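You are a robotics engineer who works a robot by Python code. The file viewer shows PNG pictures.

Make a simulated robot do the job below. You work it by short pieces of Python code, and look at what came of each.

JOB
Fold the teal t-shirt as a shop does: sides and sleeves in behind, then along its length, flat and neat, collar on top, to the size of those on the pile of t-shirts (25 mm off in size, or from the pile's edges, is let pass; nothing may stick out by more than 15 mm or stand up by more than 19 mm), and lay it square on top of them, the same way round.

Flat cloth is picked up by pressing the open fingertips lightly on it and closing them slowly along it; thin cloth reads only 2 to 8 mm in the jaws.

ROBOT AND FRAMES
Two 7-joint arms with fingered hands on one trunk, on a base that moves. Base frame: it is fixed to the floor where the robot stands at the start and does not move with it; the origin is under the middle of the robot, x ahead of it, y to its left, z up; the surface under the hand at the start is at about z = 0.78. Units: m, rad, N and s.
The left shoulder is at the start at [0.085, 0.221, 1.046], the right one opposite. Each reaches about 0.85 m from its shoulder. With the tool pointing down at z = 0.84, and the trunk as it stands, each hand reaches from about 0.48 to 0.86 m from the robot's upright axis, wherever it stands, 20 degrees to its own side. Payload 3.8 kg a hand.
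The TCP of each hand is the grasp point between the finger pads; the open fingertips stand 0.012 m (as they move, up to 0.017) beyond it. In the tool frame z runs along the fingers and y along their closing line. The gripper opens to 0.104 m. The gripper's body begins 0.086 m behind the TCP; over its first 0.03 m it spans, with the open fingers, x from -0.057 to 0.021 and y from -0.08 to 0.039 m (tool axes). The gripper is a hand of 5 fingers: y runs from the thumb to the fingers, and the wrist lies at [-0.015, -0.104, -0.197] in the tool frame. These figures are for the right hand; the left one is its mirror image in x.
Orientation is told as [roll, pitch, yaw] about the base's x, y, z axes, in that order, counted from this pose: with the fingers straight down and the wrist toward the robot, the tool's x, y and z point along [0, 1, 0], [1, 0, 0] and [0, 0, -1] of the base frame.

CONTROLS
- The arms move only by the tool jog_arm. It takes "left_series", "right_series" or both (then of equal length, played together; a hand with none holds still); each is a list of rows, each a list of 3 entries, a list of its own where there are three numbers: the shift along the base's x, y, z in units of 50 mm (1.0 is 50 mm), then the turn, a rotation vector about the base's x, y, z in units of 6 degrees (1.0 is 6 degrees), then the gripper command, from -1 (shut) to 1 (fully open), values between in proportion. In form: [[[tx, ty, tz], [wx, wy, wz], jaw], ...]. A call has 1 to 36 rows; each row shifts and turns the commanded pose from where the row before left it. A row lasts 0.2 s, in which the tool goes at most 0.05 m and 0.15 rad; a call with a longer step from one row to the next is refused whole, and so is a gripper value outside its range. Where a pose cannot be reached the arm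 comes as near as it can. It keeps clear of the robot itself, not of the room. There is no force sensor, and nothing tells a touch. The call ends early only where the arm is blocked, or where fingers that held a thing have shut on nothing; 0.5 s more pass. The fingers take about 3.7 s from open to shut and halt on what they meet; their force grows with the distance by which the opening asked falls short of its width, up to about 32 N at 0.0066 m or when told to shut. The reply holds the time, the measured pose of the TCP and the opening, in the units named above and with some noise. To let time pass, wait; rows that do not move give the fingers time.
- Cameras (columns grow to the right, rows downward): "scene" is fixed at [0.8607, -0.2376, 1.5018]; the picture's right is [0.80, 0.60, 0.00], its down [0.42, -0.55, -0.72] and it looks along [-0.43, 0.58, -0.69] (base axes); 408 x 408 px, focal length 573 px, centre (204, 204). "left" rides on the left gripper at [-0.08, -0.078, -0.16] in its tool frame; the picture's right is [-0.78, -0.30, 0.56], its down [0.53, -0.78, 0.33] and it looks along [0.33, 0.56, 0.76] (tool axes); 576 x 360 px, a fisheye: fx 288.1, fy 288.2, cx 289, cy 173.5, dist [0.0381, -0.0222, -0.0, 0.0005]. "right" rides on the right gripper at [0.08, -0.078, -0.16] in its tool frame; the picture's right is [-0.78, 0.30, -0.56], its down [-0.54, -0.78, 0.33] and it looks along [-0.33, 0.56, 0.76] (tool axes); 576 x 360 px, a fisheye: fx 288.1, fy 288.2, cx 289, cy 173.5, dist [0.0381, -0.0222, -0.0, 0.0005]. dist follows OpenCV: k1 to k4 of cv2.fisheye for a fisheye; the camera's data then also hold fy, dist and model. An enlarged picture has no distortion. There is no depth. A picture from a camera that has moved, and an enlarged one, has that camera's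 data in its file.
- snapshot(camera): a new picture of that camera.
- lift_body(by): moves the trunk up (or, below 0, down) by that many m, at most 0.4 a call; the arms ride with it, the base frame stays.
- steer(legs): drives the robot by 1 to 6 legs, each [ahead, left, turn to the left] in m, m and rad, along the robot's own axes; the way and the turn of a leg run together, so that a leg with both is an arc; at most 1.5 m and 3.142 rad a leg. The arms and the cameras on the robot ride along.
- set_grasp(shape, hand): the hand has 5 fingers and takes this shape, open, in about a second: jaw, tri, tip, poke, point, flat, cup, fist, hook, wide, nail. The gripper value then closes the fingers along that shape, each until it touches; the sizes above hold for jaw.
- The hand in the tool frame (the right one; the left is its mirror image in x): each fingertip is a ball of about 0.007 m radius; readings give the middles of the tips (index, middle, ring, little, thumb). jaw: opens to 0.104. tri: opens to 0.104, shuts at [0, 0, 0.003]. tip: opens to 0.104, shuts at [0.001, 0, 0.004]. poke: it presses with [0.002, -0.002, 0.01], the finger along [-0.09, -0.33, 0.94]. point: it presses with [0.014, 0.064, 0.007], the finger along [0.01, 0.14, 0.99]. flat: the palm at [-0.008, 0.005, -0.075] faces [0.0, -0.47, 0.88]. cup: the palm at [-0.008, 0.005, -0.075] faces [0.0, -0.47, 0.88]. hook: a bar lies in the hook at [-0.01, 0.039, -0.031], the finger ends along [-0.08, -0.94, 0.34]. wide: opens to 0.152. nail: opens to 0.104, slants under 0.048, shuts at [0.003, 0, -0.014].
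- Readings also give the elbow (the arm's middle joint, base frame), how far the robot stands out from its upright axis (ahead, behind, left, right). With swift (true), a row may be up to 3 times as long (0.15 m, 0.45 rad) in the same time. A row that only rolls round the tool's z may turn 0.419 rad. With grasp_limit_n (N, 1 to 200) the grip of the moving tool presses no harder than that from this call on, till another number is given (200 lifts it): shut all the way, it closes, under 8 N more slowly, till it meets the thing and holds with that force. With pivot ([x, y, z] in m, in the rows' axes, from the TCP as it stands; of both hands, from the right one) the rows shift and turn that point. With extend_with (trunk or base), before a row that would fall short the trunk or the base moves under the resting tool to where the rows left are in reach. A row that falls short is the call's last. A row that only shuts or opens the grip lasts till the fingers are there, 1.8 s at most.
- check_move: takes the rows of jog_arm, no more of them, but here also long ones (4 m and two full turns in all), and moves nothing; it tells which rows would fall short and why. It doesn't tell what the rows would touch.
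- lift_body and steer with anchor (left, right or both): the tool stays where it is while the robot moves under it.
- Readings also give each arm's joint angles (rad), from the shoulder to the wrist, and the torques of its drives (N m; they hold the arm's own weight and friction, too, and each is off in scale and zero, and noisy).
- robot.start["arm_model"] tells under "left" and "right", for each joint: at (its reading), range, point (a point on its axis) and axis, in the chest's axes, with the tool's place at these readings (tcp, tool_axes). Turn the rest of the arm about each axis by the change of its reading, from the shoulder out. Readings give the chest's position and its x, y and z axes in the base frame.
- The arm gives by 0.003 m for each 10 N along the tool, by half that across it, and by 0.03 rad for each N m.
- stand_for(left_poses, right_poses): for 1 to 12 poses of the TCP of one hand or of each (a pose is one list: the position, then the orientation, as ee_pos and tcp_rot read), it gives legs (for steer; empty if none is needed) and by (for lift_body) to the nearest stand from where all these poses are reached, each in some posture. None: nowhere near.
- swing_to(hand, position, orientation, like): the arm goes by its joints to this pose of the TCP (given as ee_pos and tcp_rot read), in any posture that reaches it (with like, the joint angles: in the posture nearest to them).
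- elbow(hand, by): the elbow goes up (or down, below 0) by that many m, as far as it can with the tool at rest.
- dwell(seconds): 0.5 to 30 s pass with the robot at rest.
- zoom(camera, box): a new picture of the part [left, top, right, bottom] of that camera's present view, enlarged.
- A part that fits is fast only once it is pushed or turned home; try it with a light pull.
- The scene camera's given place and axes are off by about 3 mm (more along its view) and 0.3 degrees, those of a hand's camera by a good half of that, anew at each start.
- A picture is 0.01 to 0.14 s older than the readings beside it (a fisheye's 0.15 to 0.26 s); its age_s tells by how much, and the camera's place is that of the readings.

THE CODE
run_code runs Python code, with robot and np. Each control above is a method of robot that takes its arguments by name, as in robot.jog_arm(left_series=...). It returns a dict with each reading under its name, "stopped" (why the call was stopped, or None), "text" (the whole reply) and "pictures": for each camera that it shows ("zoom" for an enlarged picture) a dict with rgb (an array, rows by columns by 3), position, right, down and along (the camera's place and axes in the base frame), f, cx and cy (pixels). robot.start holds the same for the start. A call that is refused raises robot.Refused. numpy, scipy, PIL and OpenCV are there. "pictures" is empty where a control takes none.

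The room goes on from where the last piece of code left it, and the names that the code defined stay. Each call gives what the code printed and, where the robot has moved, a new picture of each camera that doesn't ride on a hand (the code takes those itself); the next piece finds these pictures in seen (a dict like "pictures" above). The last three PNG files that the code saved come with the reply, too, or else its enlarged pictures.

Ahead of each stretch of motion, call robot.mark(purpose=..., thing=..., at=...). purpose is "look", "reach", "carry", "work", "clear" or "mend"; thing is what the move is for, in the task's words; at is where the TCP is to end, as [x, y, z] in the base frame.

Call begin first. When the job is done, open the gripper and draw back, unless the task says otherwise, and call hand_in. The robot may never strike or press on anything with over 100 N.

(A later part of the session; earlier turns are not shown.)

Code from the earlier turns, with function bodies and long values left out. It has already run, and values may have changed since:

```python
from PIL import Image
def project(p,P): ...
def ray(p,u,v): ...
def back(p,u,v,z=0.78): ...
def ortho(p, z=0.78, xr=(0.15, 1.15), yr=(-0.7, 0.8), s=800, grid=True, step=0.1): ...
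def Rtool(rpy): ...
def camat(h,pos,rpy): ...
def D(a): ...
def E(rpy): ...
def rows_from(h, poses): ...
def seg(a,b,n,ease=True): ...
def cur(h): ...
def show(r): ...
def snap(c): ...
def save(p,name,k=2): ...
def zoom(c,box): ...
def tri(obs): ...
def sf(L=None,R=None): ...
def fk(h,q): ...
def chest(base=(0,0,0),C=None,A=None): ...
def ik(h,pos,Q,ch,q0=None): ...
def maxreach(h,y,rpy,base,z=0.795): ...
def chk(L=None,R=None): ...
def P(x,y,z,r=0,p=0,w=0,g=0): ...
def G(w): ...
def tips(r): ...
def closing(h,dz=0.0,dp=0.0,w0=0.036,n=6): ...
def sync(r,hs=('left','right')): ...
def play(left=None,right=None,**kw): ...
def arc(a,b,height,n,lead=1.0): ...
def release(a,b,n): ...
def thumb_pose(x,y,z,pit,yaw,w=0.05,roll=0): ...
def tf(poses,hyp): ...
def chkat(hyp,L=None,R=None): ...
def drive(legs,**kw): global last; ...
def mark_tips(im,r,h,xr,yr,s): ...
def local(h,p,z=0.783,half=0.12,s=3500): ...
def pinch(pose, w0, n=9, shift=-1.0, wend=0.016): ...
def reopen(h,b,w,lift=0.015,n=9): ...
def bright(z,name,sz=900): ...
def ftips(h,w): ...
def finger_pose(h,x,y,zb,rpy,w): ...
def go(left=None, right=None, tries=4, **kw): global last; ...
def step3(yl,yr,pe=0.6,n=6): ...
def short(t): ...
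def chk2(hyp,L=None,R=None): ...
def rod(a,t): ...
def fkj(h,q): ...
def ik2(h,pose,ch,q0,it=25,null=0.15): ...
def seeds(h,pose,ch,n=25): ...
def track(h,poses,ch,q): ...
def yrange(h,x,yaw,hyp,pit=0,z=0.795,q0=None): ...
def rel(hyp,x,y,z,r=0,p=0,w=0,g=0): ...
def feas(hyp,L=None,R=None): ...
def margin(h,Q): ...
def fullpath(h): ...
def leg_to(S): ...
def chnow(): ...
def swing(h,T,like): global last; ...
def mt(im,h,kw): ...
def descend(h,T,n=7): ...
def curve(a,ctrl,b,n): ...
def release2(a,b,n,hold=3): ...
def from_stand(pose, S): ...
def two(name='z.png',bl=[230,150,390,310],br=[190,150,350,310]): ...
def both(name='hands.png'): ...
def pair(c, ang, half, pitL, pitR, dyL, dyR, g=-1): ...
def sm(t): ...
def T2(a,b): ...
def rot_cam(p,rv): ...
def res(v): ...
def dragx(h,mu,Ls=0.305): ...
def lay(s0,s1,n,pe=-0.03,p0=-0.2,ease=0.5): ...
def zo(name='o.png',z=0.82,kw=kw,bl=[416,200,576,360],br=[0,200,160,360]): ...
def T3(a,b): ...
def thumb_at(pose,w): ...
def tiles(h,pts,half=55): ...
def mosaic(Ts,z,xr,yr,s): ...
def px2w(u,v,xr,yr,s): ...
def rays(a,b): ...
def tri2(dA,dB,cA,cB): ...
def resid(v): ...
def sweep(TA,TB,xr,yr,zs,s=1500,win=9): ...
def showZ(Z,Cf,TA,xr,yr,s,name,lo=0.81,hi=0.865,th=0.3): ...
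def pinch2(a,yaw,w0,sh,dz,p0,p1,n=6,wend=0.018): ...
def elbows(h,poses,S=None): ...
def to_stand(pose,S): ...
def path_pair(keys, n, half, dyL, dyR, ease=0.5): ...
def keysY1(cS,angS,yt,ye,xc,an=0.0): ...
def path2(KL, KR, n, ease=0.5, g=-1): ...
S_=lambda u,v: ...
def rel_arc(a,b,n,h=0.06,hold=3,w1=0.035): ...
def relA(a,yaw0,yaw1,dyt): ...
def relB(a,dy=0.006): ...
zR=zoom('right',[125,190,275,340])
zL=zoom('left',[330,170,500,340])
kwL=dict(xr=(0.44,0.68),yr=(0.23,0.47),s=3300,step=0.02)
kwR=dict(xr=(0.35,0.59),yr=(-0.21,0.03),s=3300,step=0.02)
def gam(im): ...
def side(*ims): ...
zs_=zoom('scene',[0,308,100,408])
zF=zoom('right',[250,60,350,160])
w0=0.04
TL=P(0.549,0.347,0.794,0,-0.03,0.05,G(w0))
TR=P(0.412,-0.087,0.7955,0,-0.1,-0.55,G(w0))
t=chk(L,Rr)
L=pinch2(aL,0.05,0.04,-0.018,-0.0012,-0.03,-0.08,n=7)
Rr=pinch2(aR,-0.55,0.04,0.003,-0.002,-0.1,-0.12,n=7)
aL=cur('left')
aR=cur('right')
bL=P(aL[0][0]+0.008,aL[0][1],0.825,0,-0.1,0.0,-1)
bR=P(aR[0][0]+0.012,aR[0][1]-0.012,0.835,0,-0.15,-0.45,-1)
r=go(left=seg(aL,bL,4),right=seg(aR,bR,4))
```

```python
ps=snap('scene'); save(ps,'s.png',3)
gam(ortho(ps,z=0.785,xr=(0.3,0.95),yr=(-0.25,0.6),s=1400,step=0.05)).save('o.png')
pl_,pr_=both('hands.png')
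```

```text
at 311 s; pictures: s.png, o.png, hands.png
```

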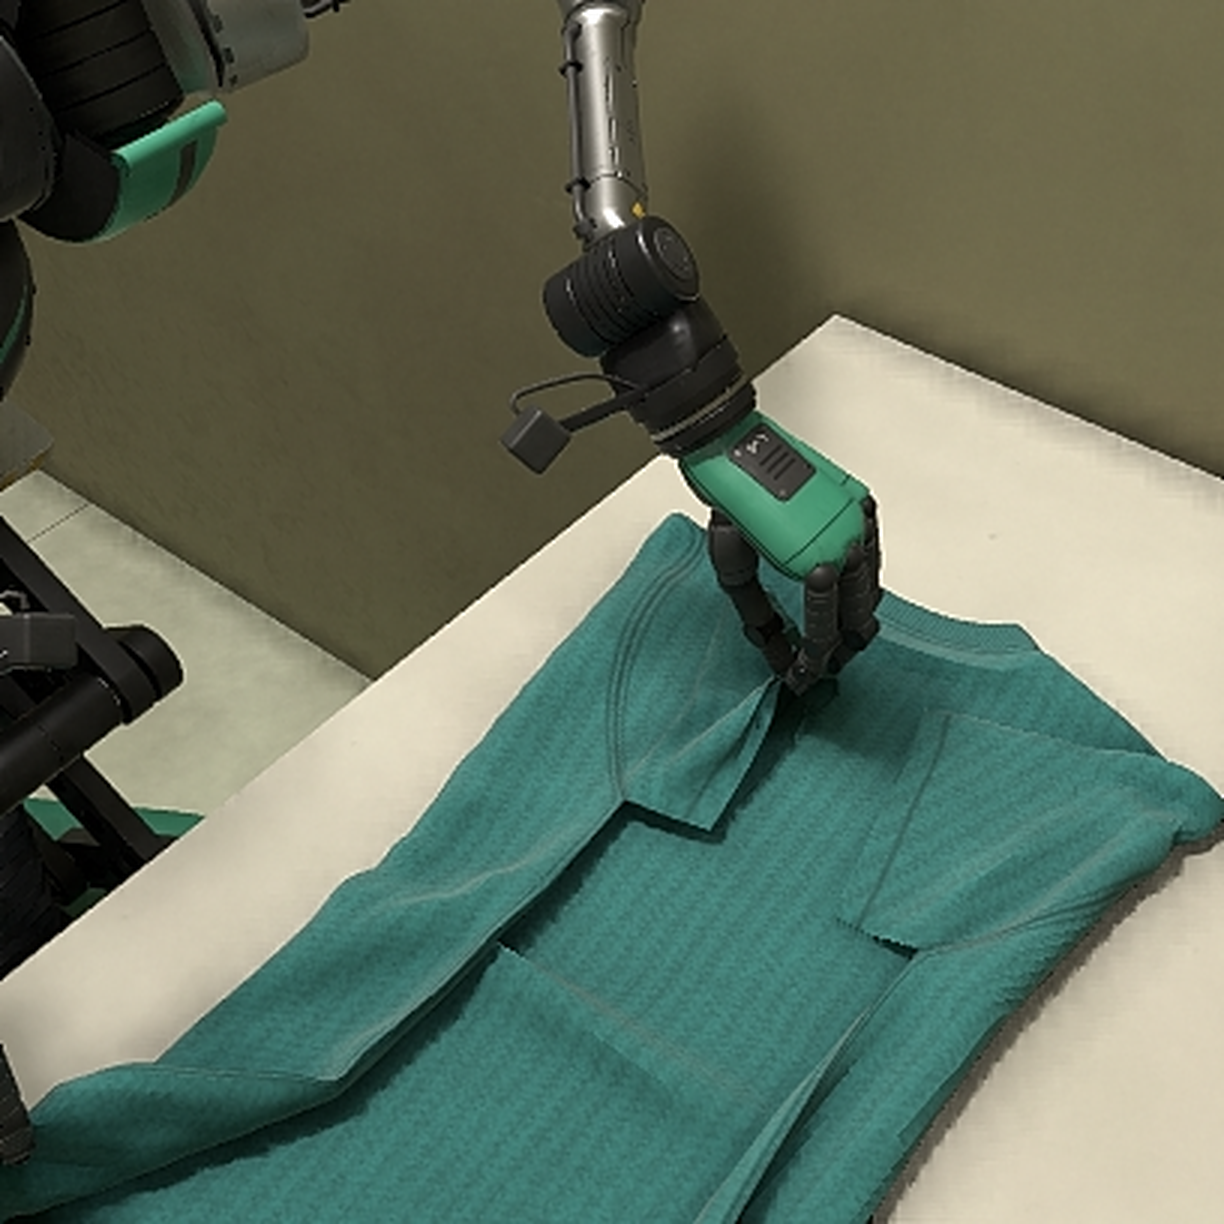

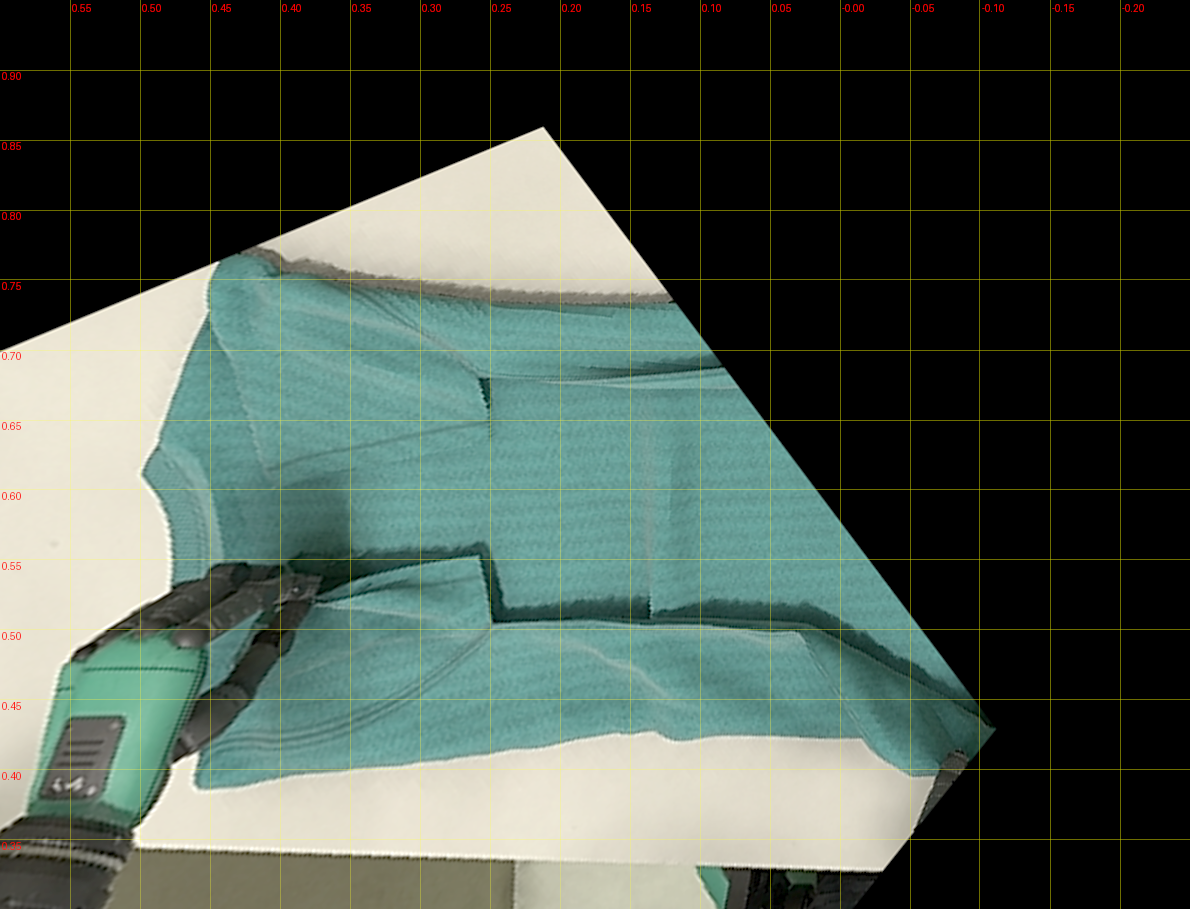

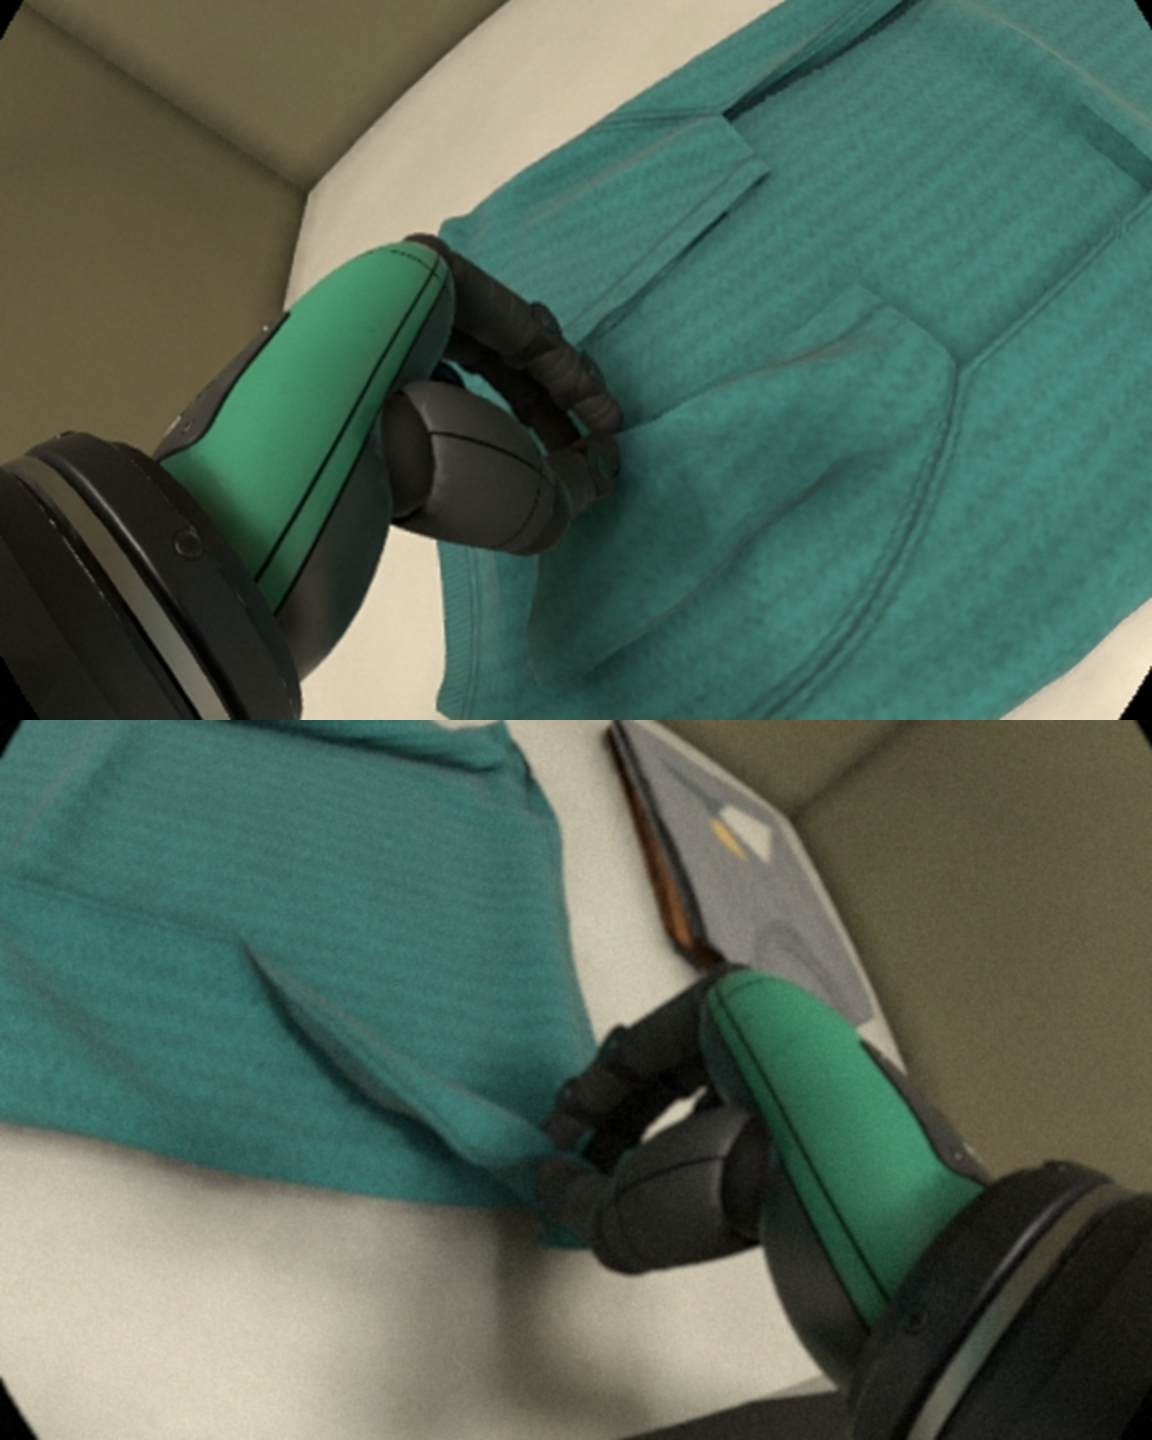

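```python
robot.mark(purpose='mend',thing='near side flap of the teal t-shirt',at=[0.60,0.335,0.815])
Lb=P(0.592,0.334,0.822,0,-0.1,-0.28,-1); Rb=P(0.515,-0.135,0.825,0,-0.12,0.0,-1)
L=arc(cur('left'),Lb,0.008,8,lead=0.5); Rr=arc(cur('right'),Rb,0.02,8,lead=0.5)
print(chk(L,Rr))
r=go(L,Rr)
ps=snap('scene'); save(ps,'s.png',3)
gam(ortho(ps,z=0.785,xr=(0.3,0.95),yr=(-0.25,0.6),s=1400,step=0.05)).save('o.png')
pl_,pr_=both('hands.png')
```

```text
every row is in reach
t 313.5 stopped None
left [0.5913, 0.3344, 0.8222] [0.002, -0.105, -0.278] w 0.0032 elb [0.2179, 0.5711, 1.0921] cmd [0.592 0.334 0.822]
right [0.5147, -0.1345, 0.8254] [0.002, -0.124, 0.003] w 0.0054 elb [0.1492, -0.371, 0.954] cmd [ 0.515 -0.135  0.825]
base [-0.0299, 0.1125, 0.008] chest [0.0151, 0.1118, 1.0563] [-0.137, 0.319]
at 315 s; pictures: scene, s.png, o.png, hands.png
```

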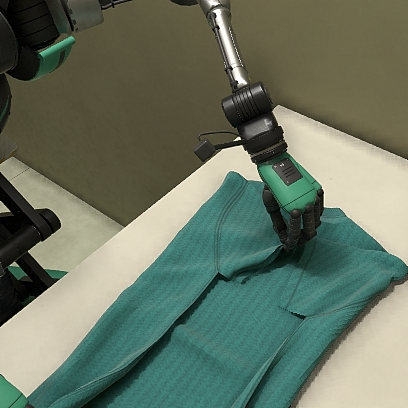

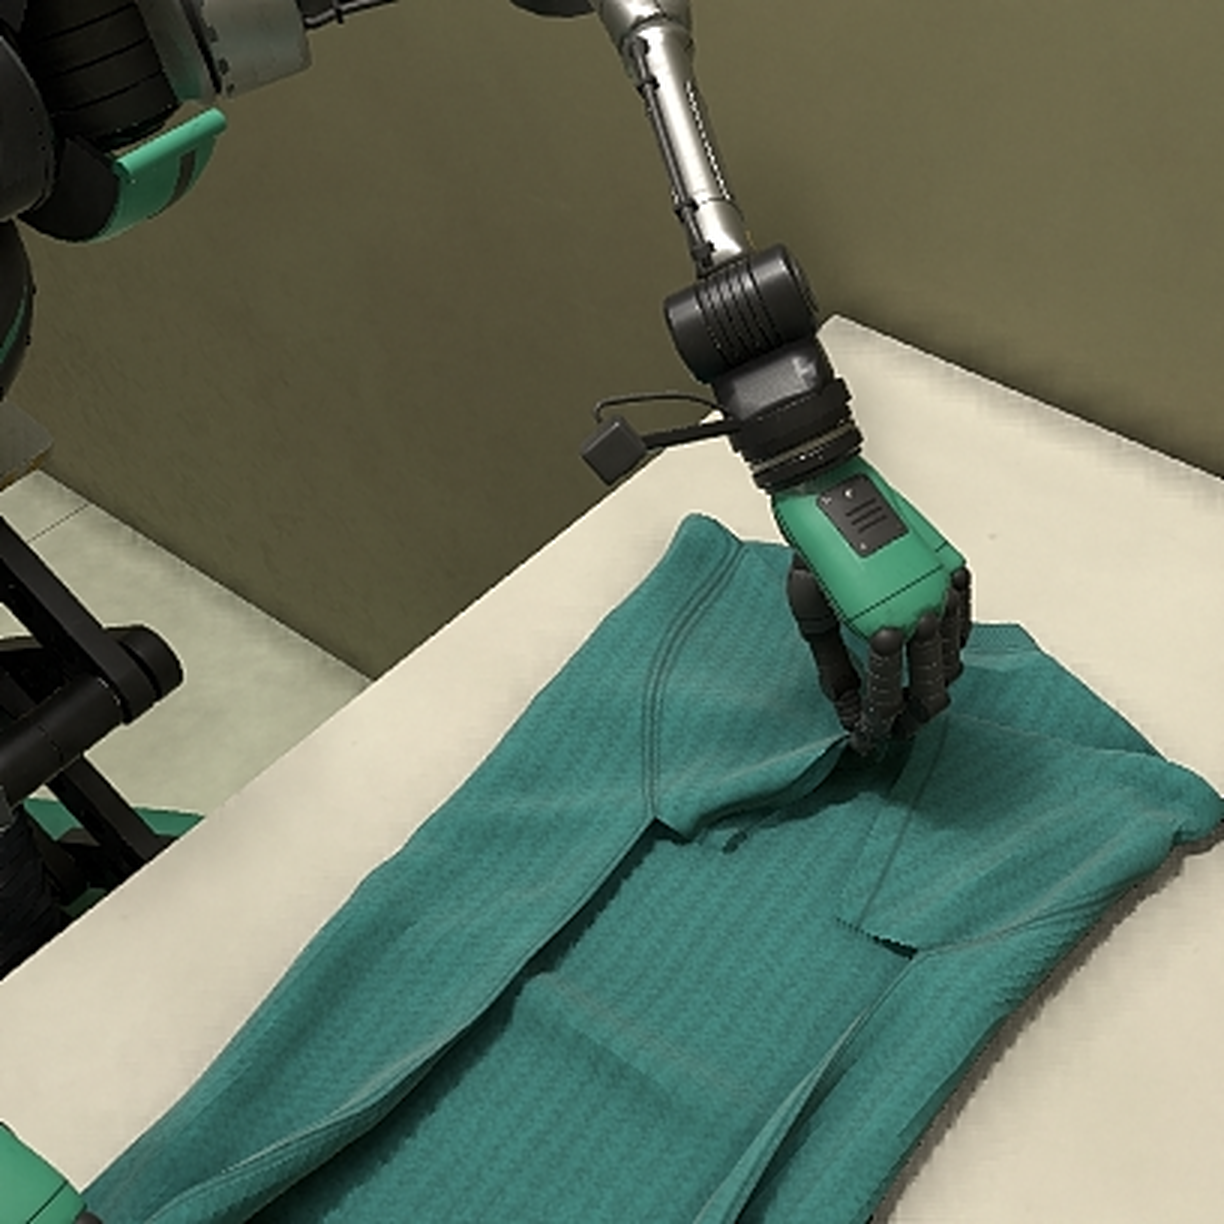

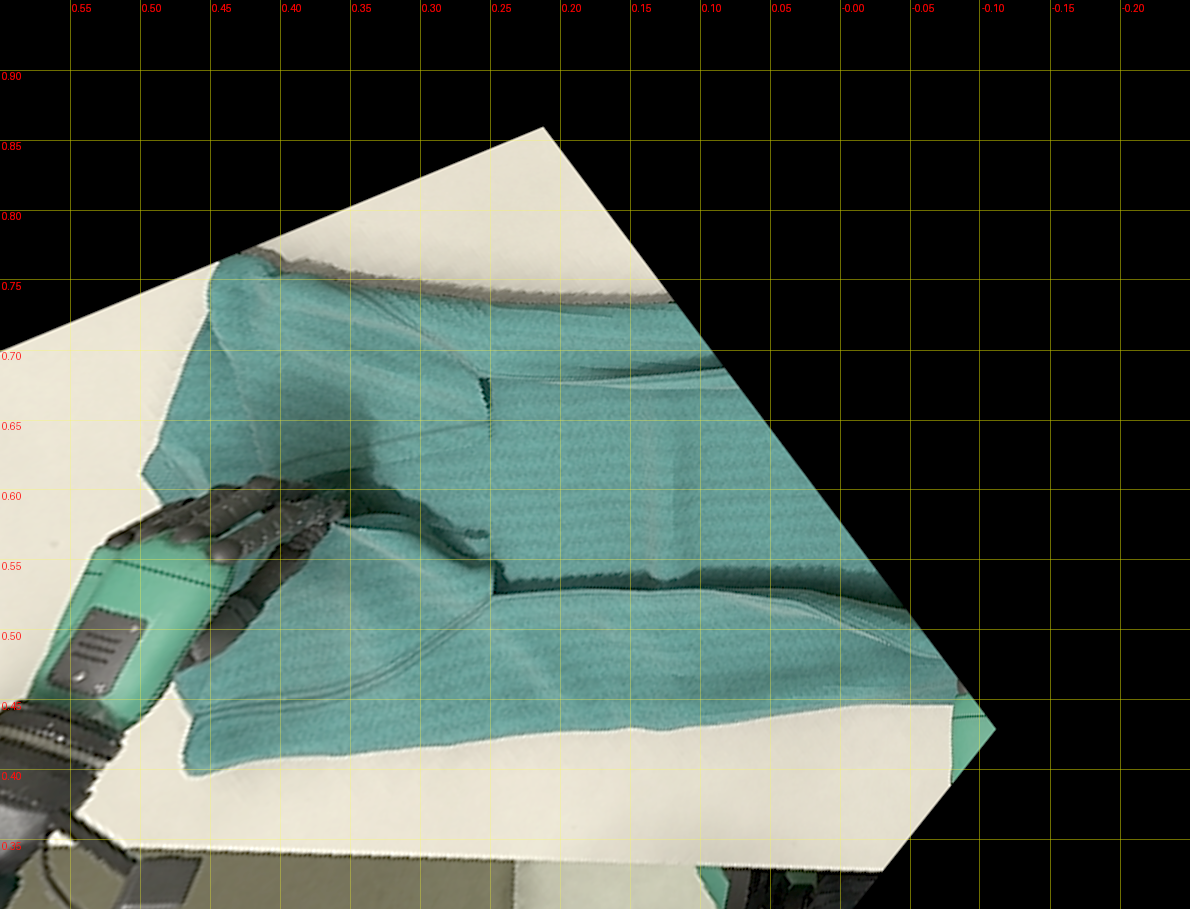

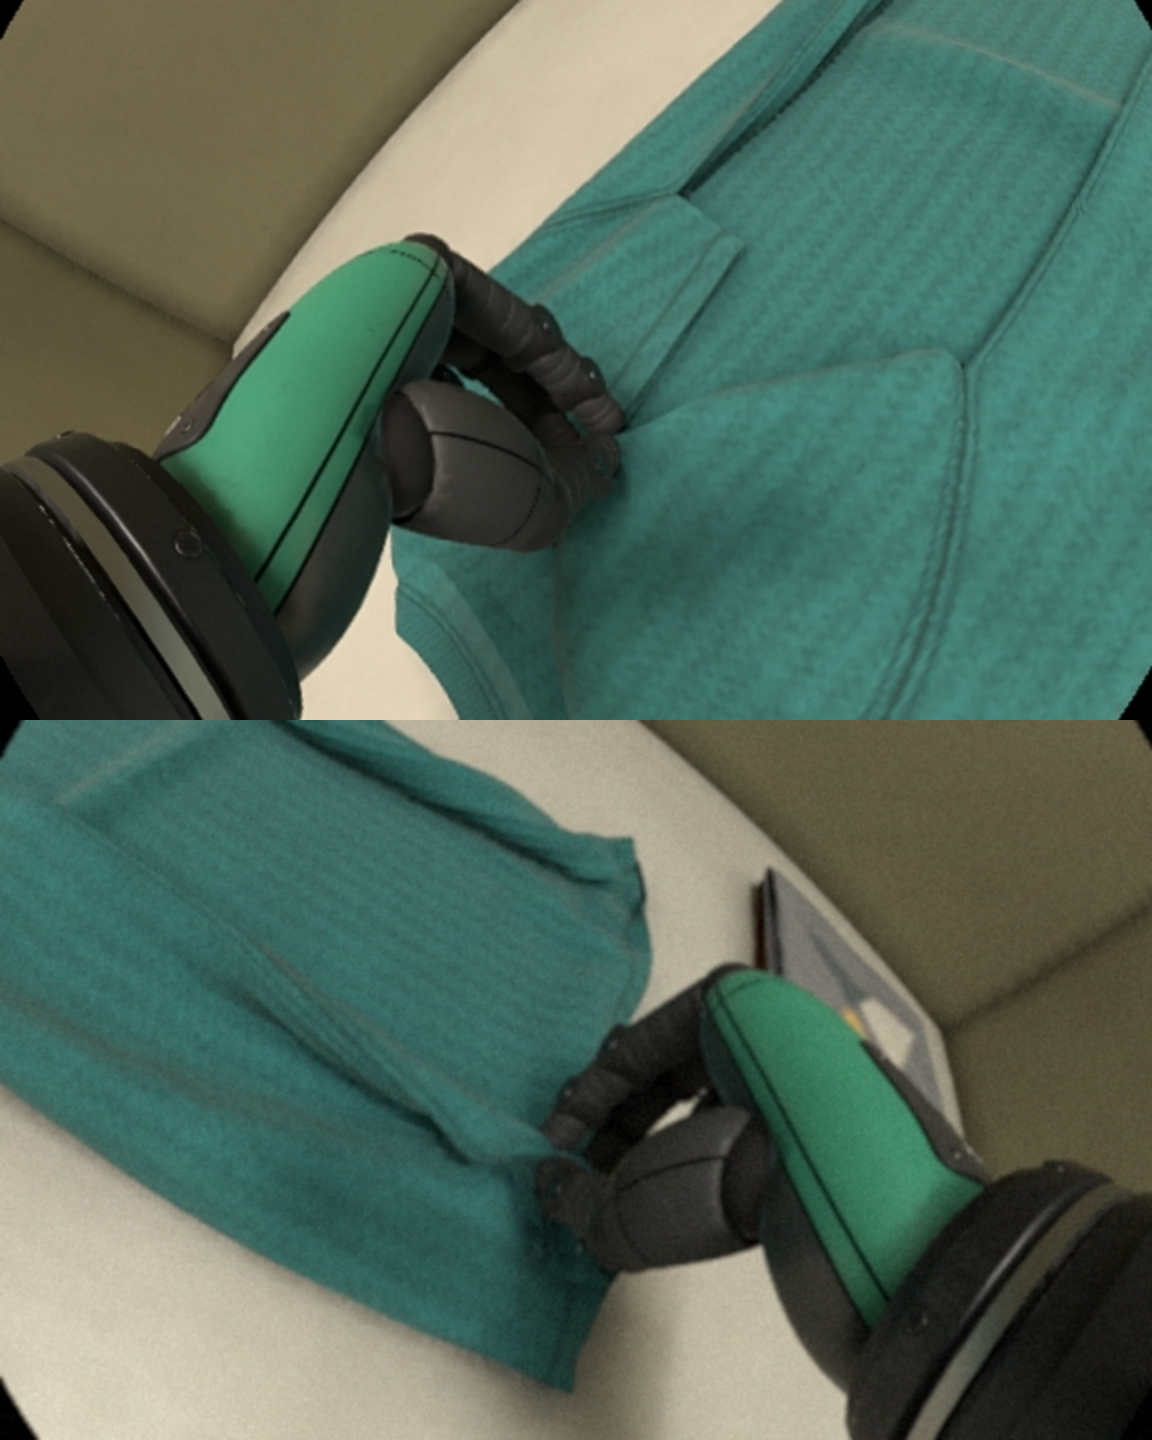

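```python
z=zoom('scene',[200,205,330,335]); bright(z,'z1.png',1100)
two('z.png')
gam(ortho(pr_,z=0.787,xr=(0.35,0.9),yr=(-0.25,0.3),s=1600,step=0.05)).save('o.png')
```

```text
at 315 s; pictures: z1.png, z.png, o.png
```

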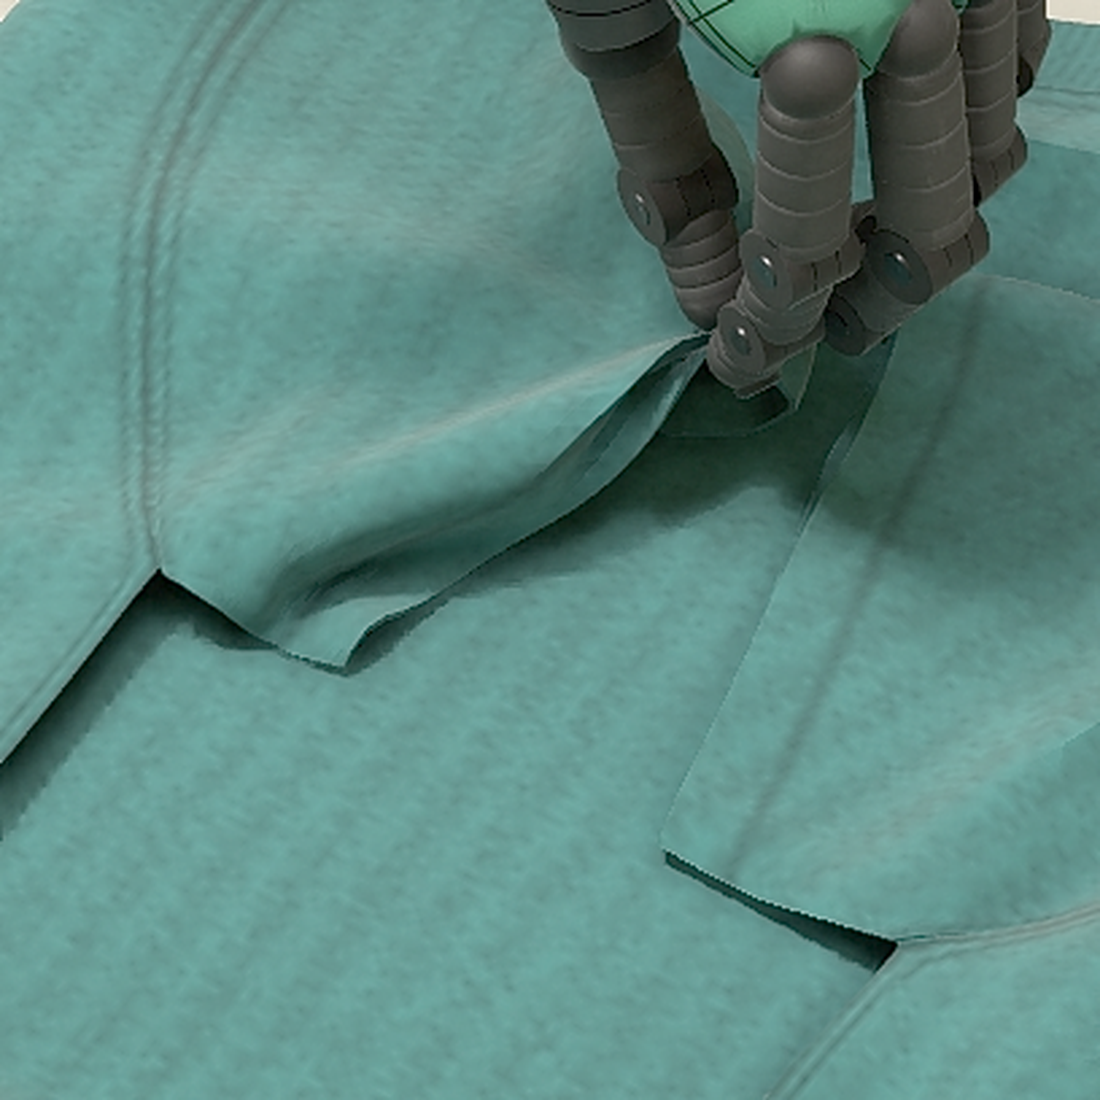

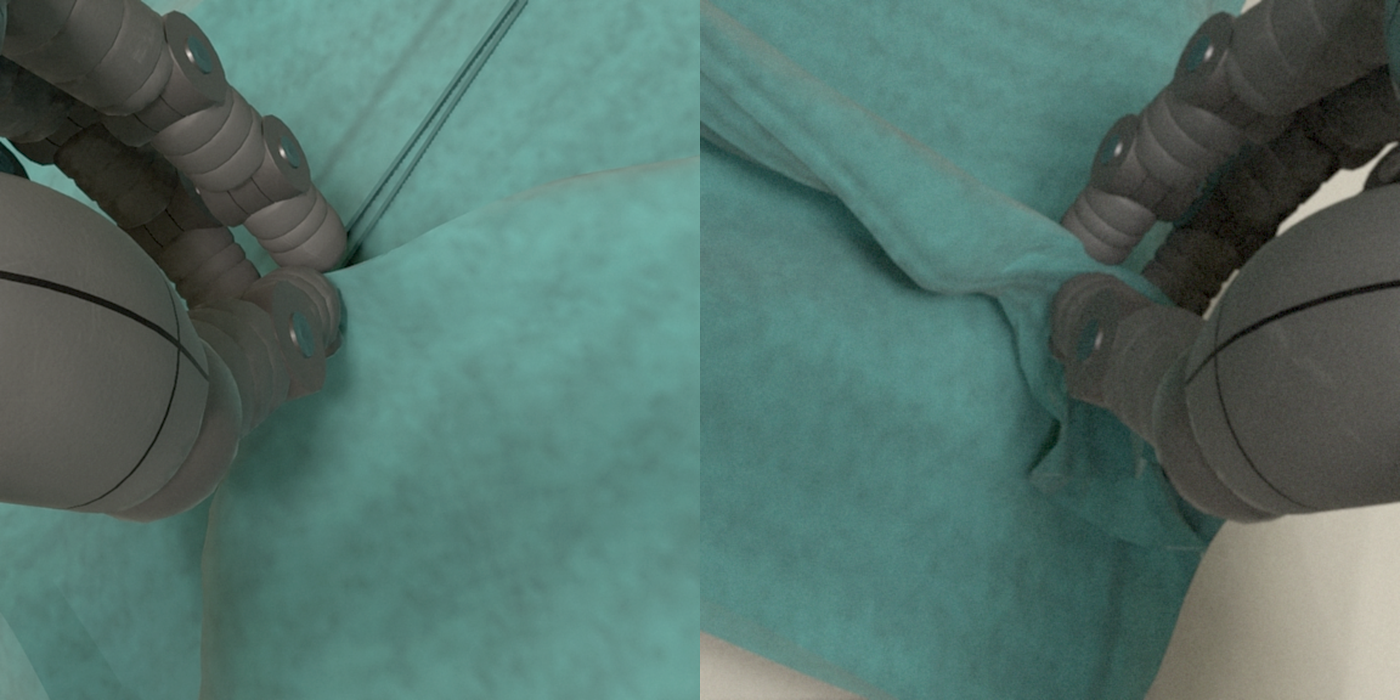

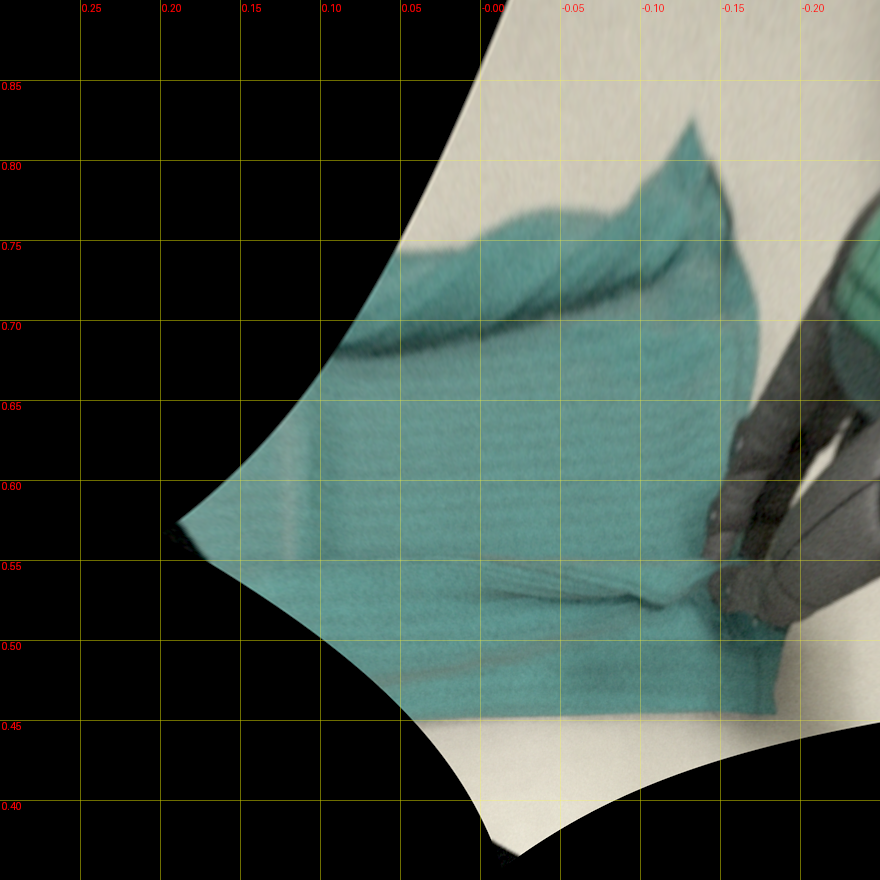

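```python
Lb=P(0.622,0.334,0.848,0,-0.4,-0.4,-1); Rb=P(0.545,-0.146,0.828,0,-0.12,0.12,-1)
L=curve(cur('left'),[0.597,0.334,0.85],Lb,6); Rr=curve(cur('right'),[0.528,-0.142,0.834],Rb,6)
print(chk(L,Rr))
r=go(L,Rr)
ps=snap('scene')
z=zoom('scene',[170,170,370,370]); bright(z,'z1.png',1100)
gam(ortho(ps,z=0.787,xr=(0.3,0.95),yr=(-0.25,0.6),s=1400,step=0.05)).save('o.png')
pl_,pr_=both('hands.png')
```

```text
every row is in reach
t 316.4 stopped None
left [0.6211, 0.3344, 0.8481] [0.002, -0.403, -0.401] w 0.0032 elb [0.198, 0.587, 1.071] cmd [0.622 0.334 0.848]
right [0.545, -0.1456, 0.8284] [0.003, -0.122, 0.119] w 0.0052 elb [0.1579, -0.3668, 0.951] cmd [ 0.545 -0.146  0.828]
base [-0.0298, 0.1125, 0.008] chest [0.0152, 0.1117, 1.0563] [-0.137, 0.319]
at 318 s; pictures: scene, z1.png, o.png, hands.png
```

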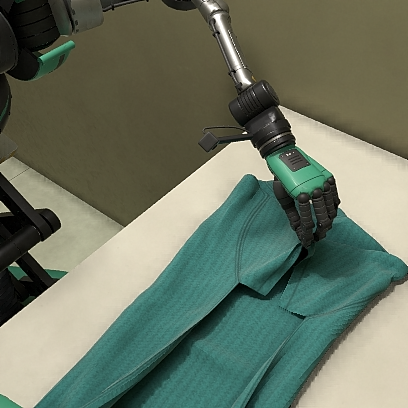

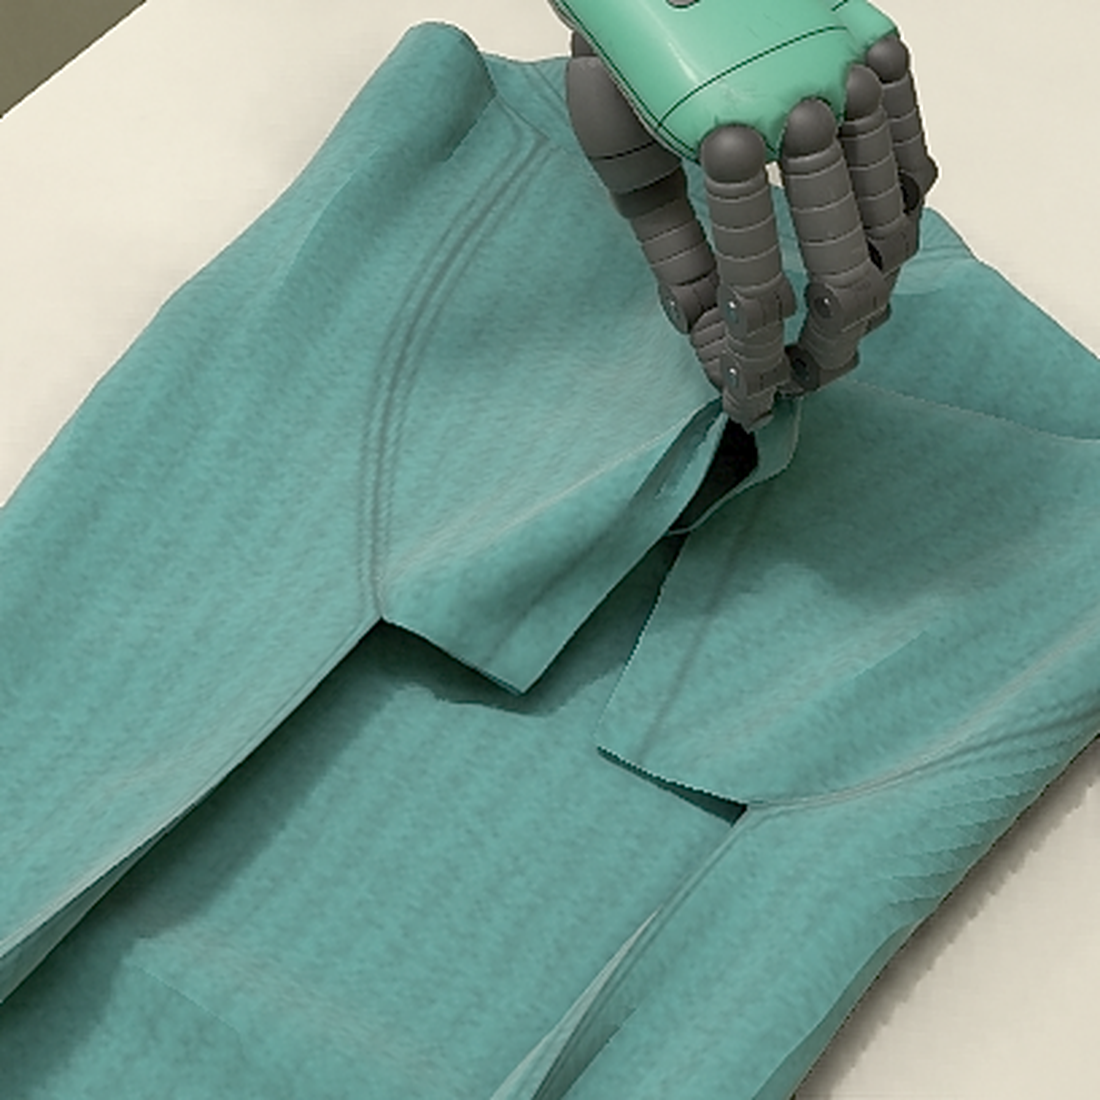

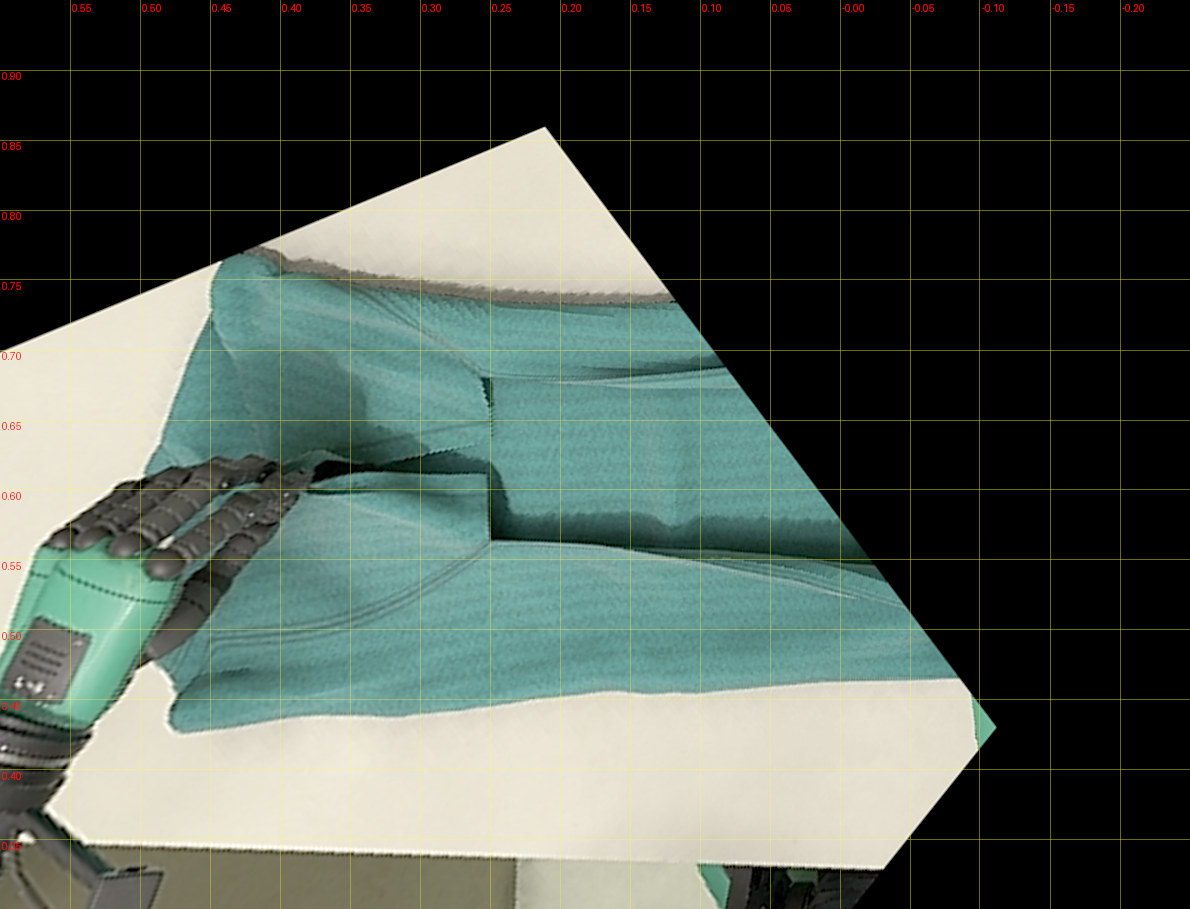

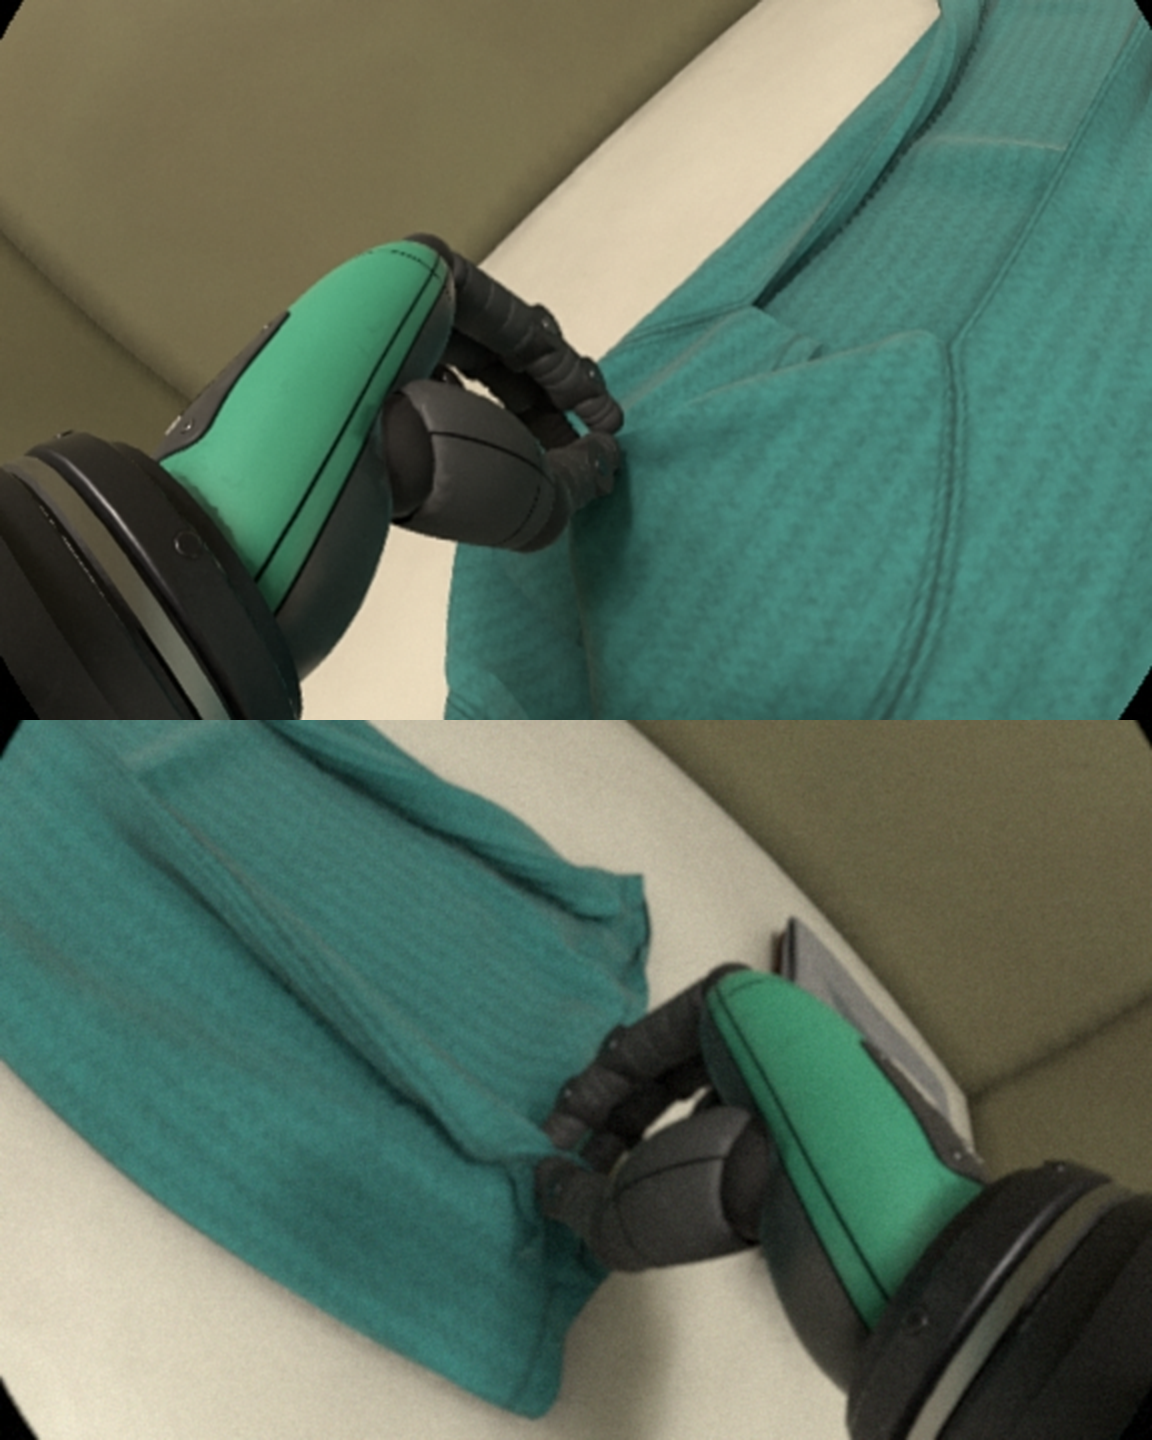

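```python
Lb=P(0.620,0.334,0.808,0,-0.4,-0.4,-1); Rb=P(0.549,-0.147,0.804,0,-0.2,0.12,-1)
L=curve(cur('left'),[0.627,0.334,0.826],Lb,5); Rr=curve(cur('right'),[0.549,-0.147,0.816],Rb,5)
r=go(L,Rr)
ps=snap('scene')
z=zoom('scene',[170,170,370,370]); bright(z,'z1.png',1100)
gam(ortho(ps,z=0.787,xr=(0.3,0.95),yr=(-0.25,0.6),s=1400,step=0.05)).save('o.png')
two('z.png',bl=[200,100,460,360],br=[110,100,370,360])
```

```text
t 319.4 stopped None
left [0.6193, 0.3347, 0.8079] [0.0, -0.405, -0.399] w 0.0032 elb [0.2021, 0.586, 1.05] cmd [0.62  0.334 0.808]
right [0.5487, -0.1465, 0.805] [0.002, -0.199, 0.122] w 0.0052 elb [0.145, -0.371, 0.9508] cmd [ 0.549 -0.147  0.804]
base [-0.0298, 0.1125, 0.008] chest [0.015, 0.112, 1.0572] [-0.137, 0.319]
at 319 s; pictures: scene, z1.png, o.png, z.png
```

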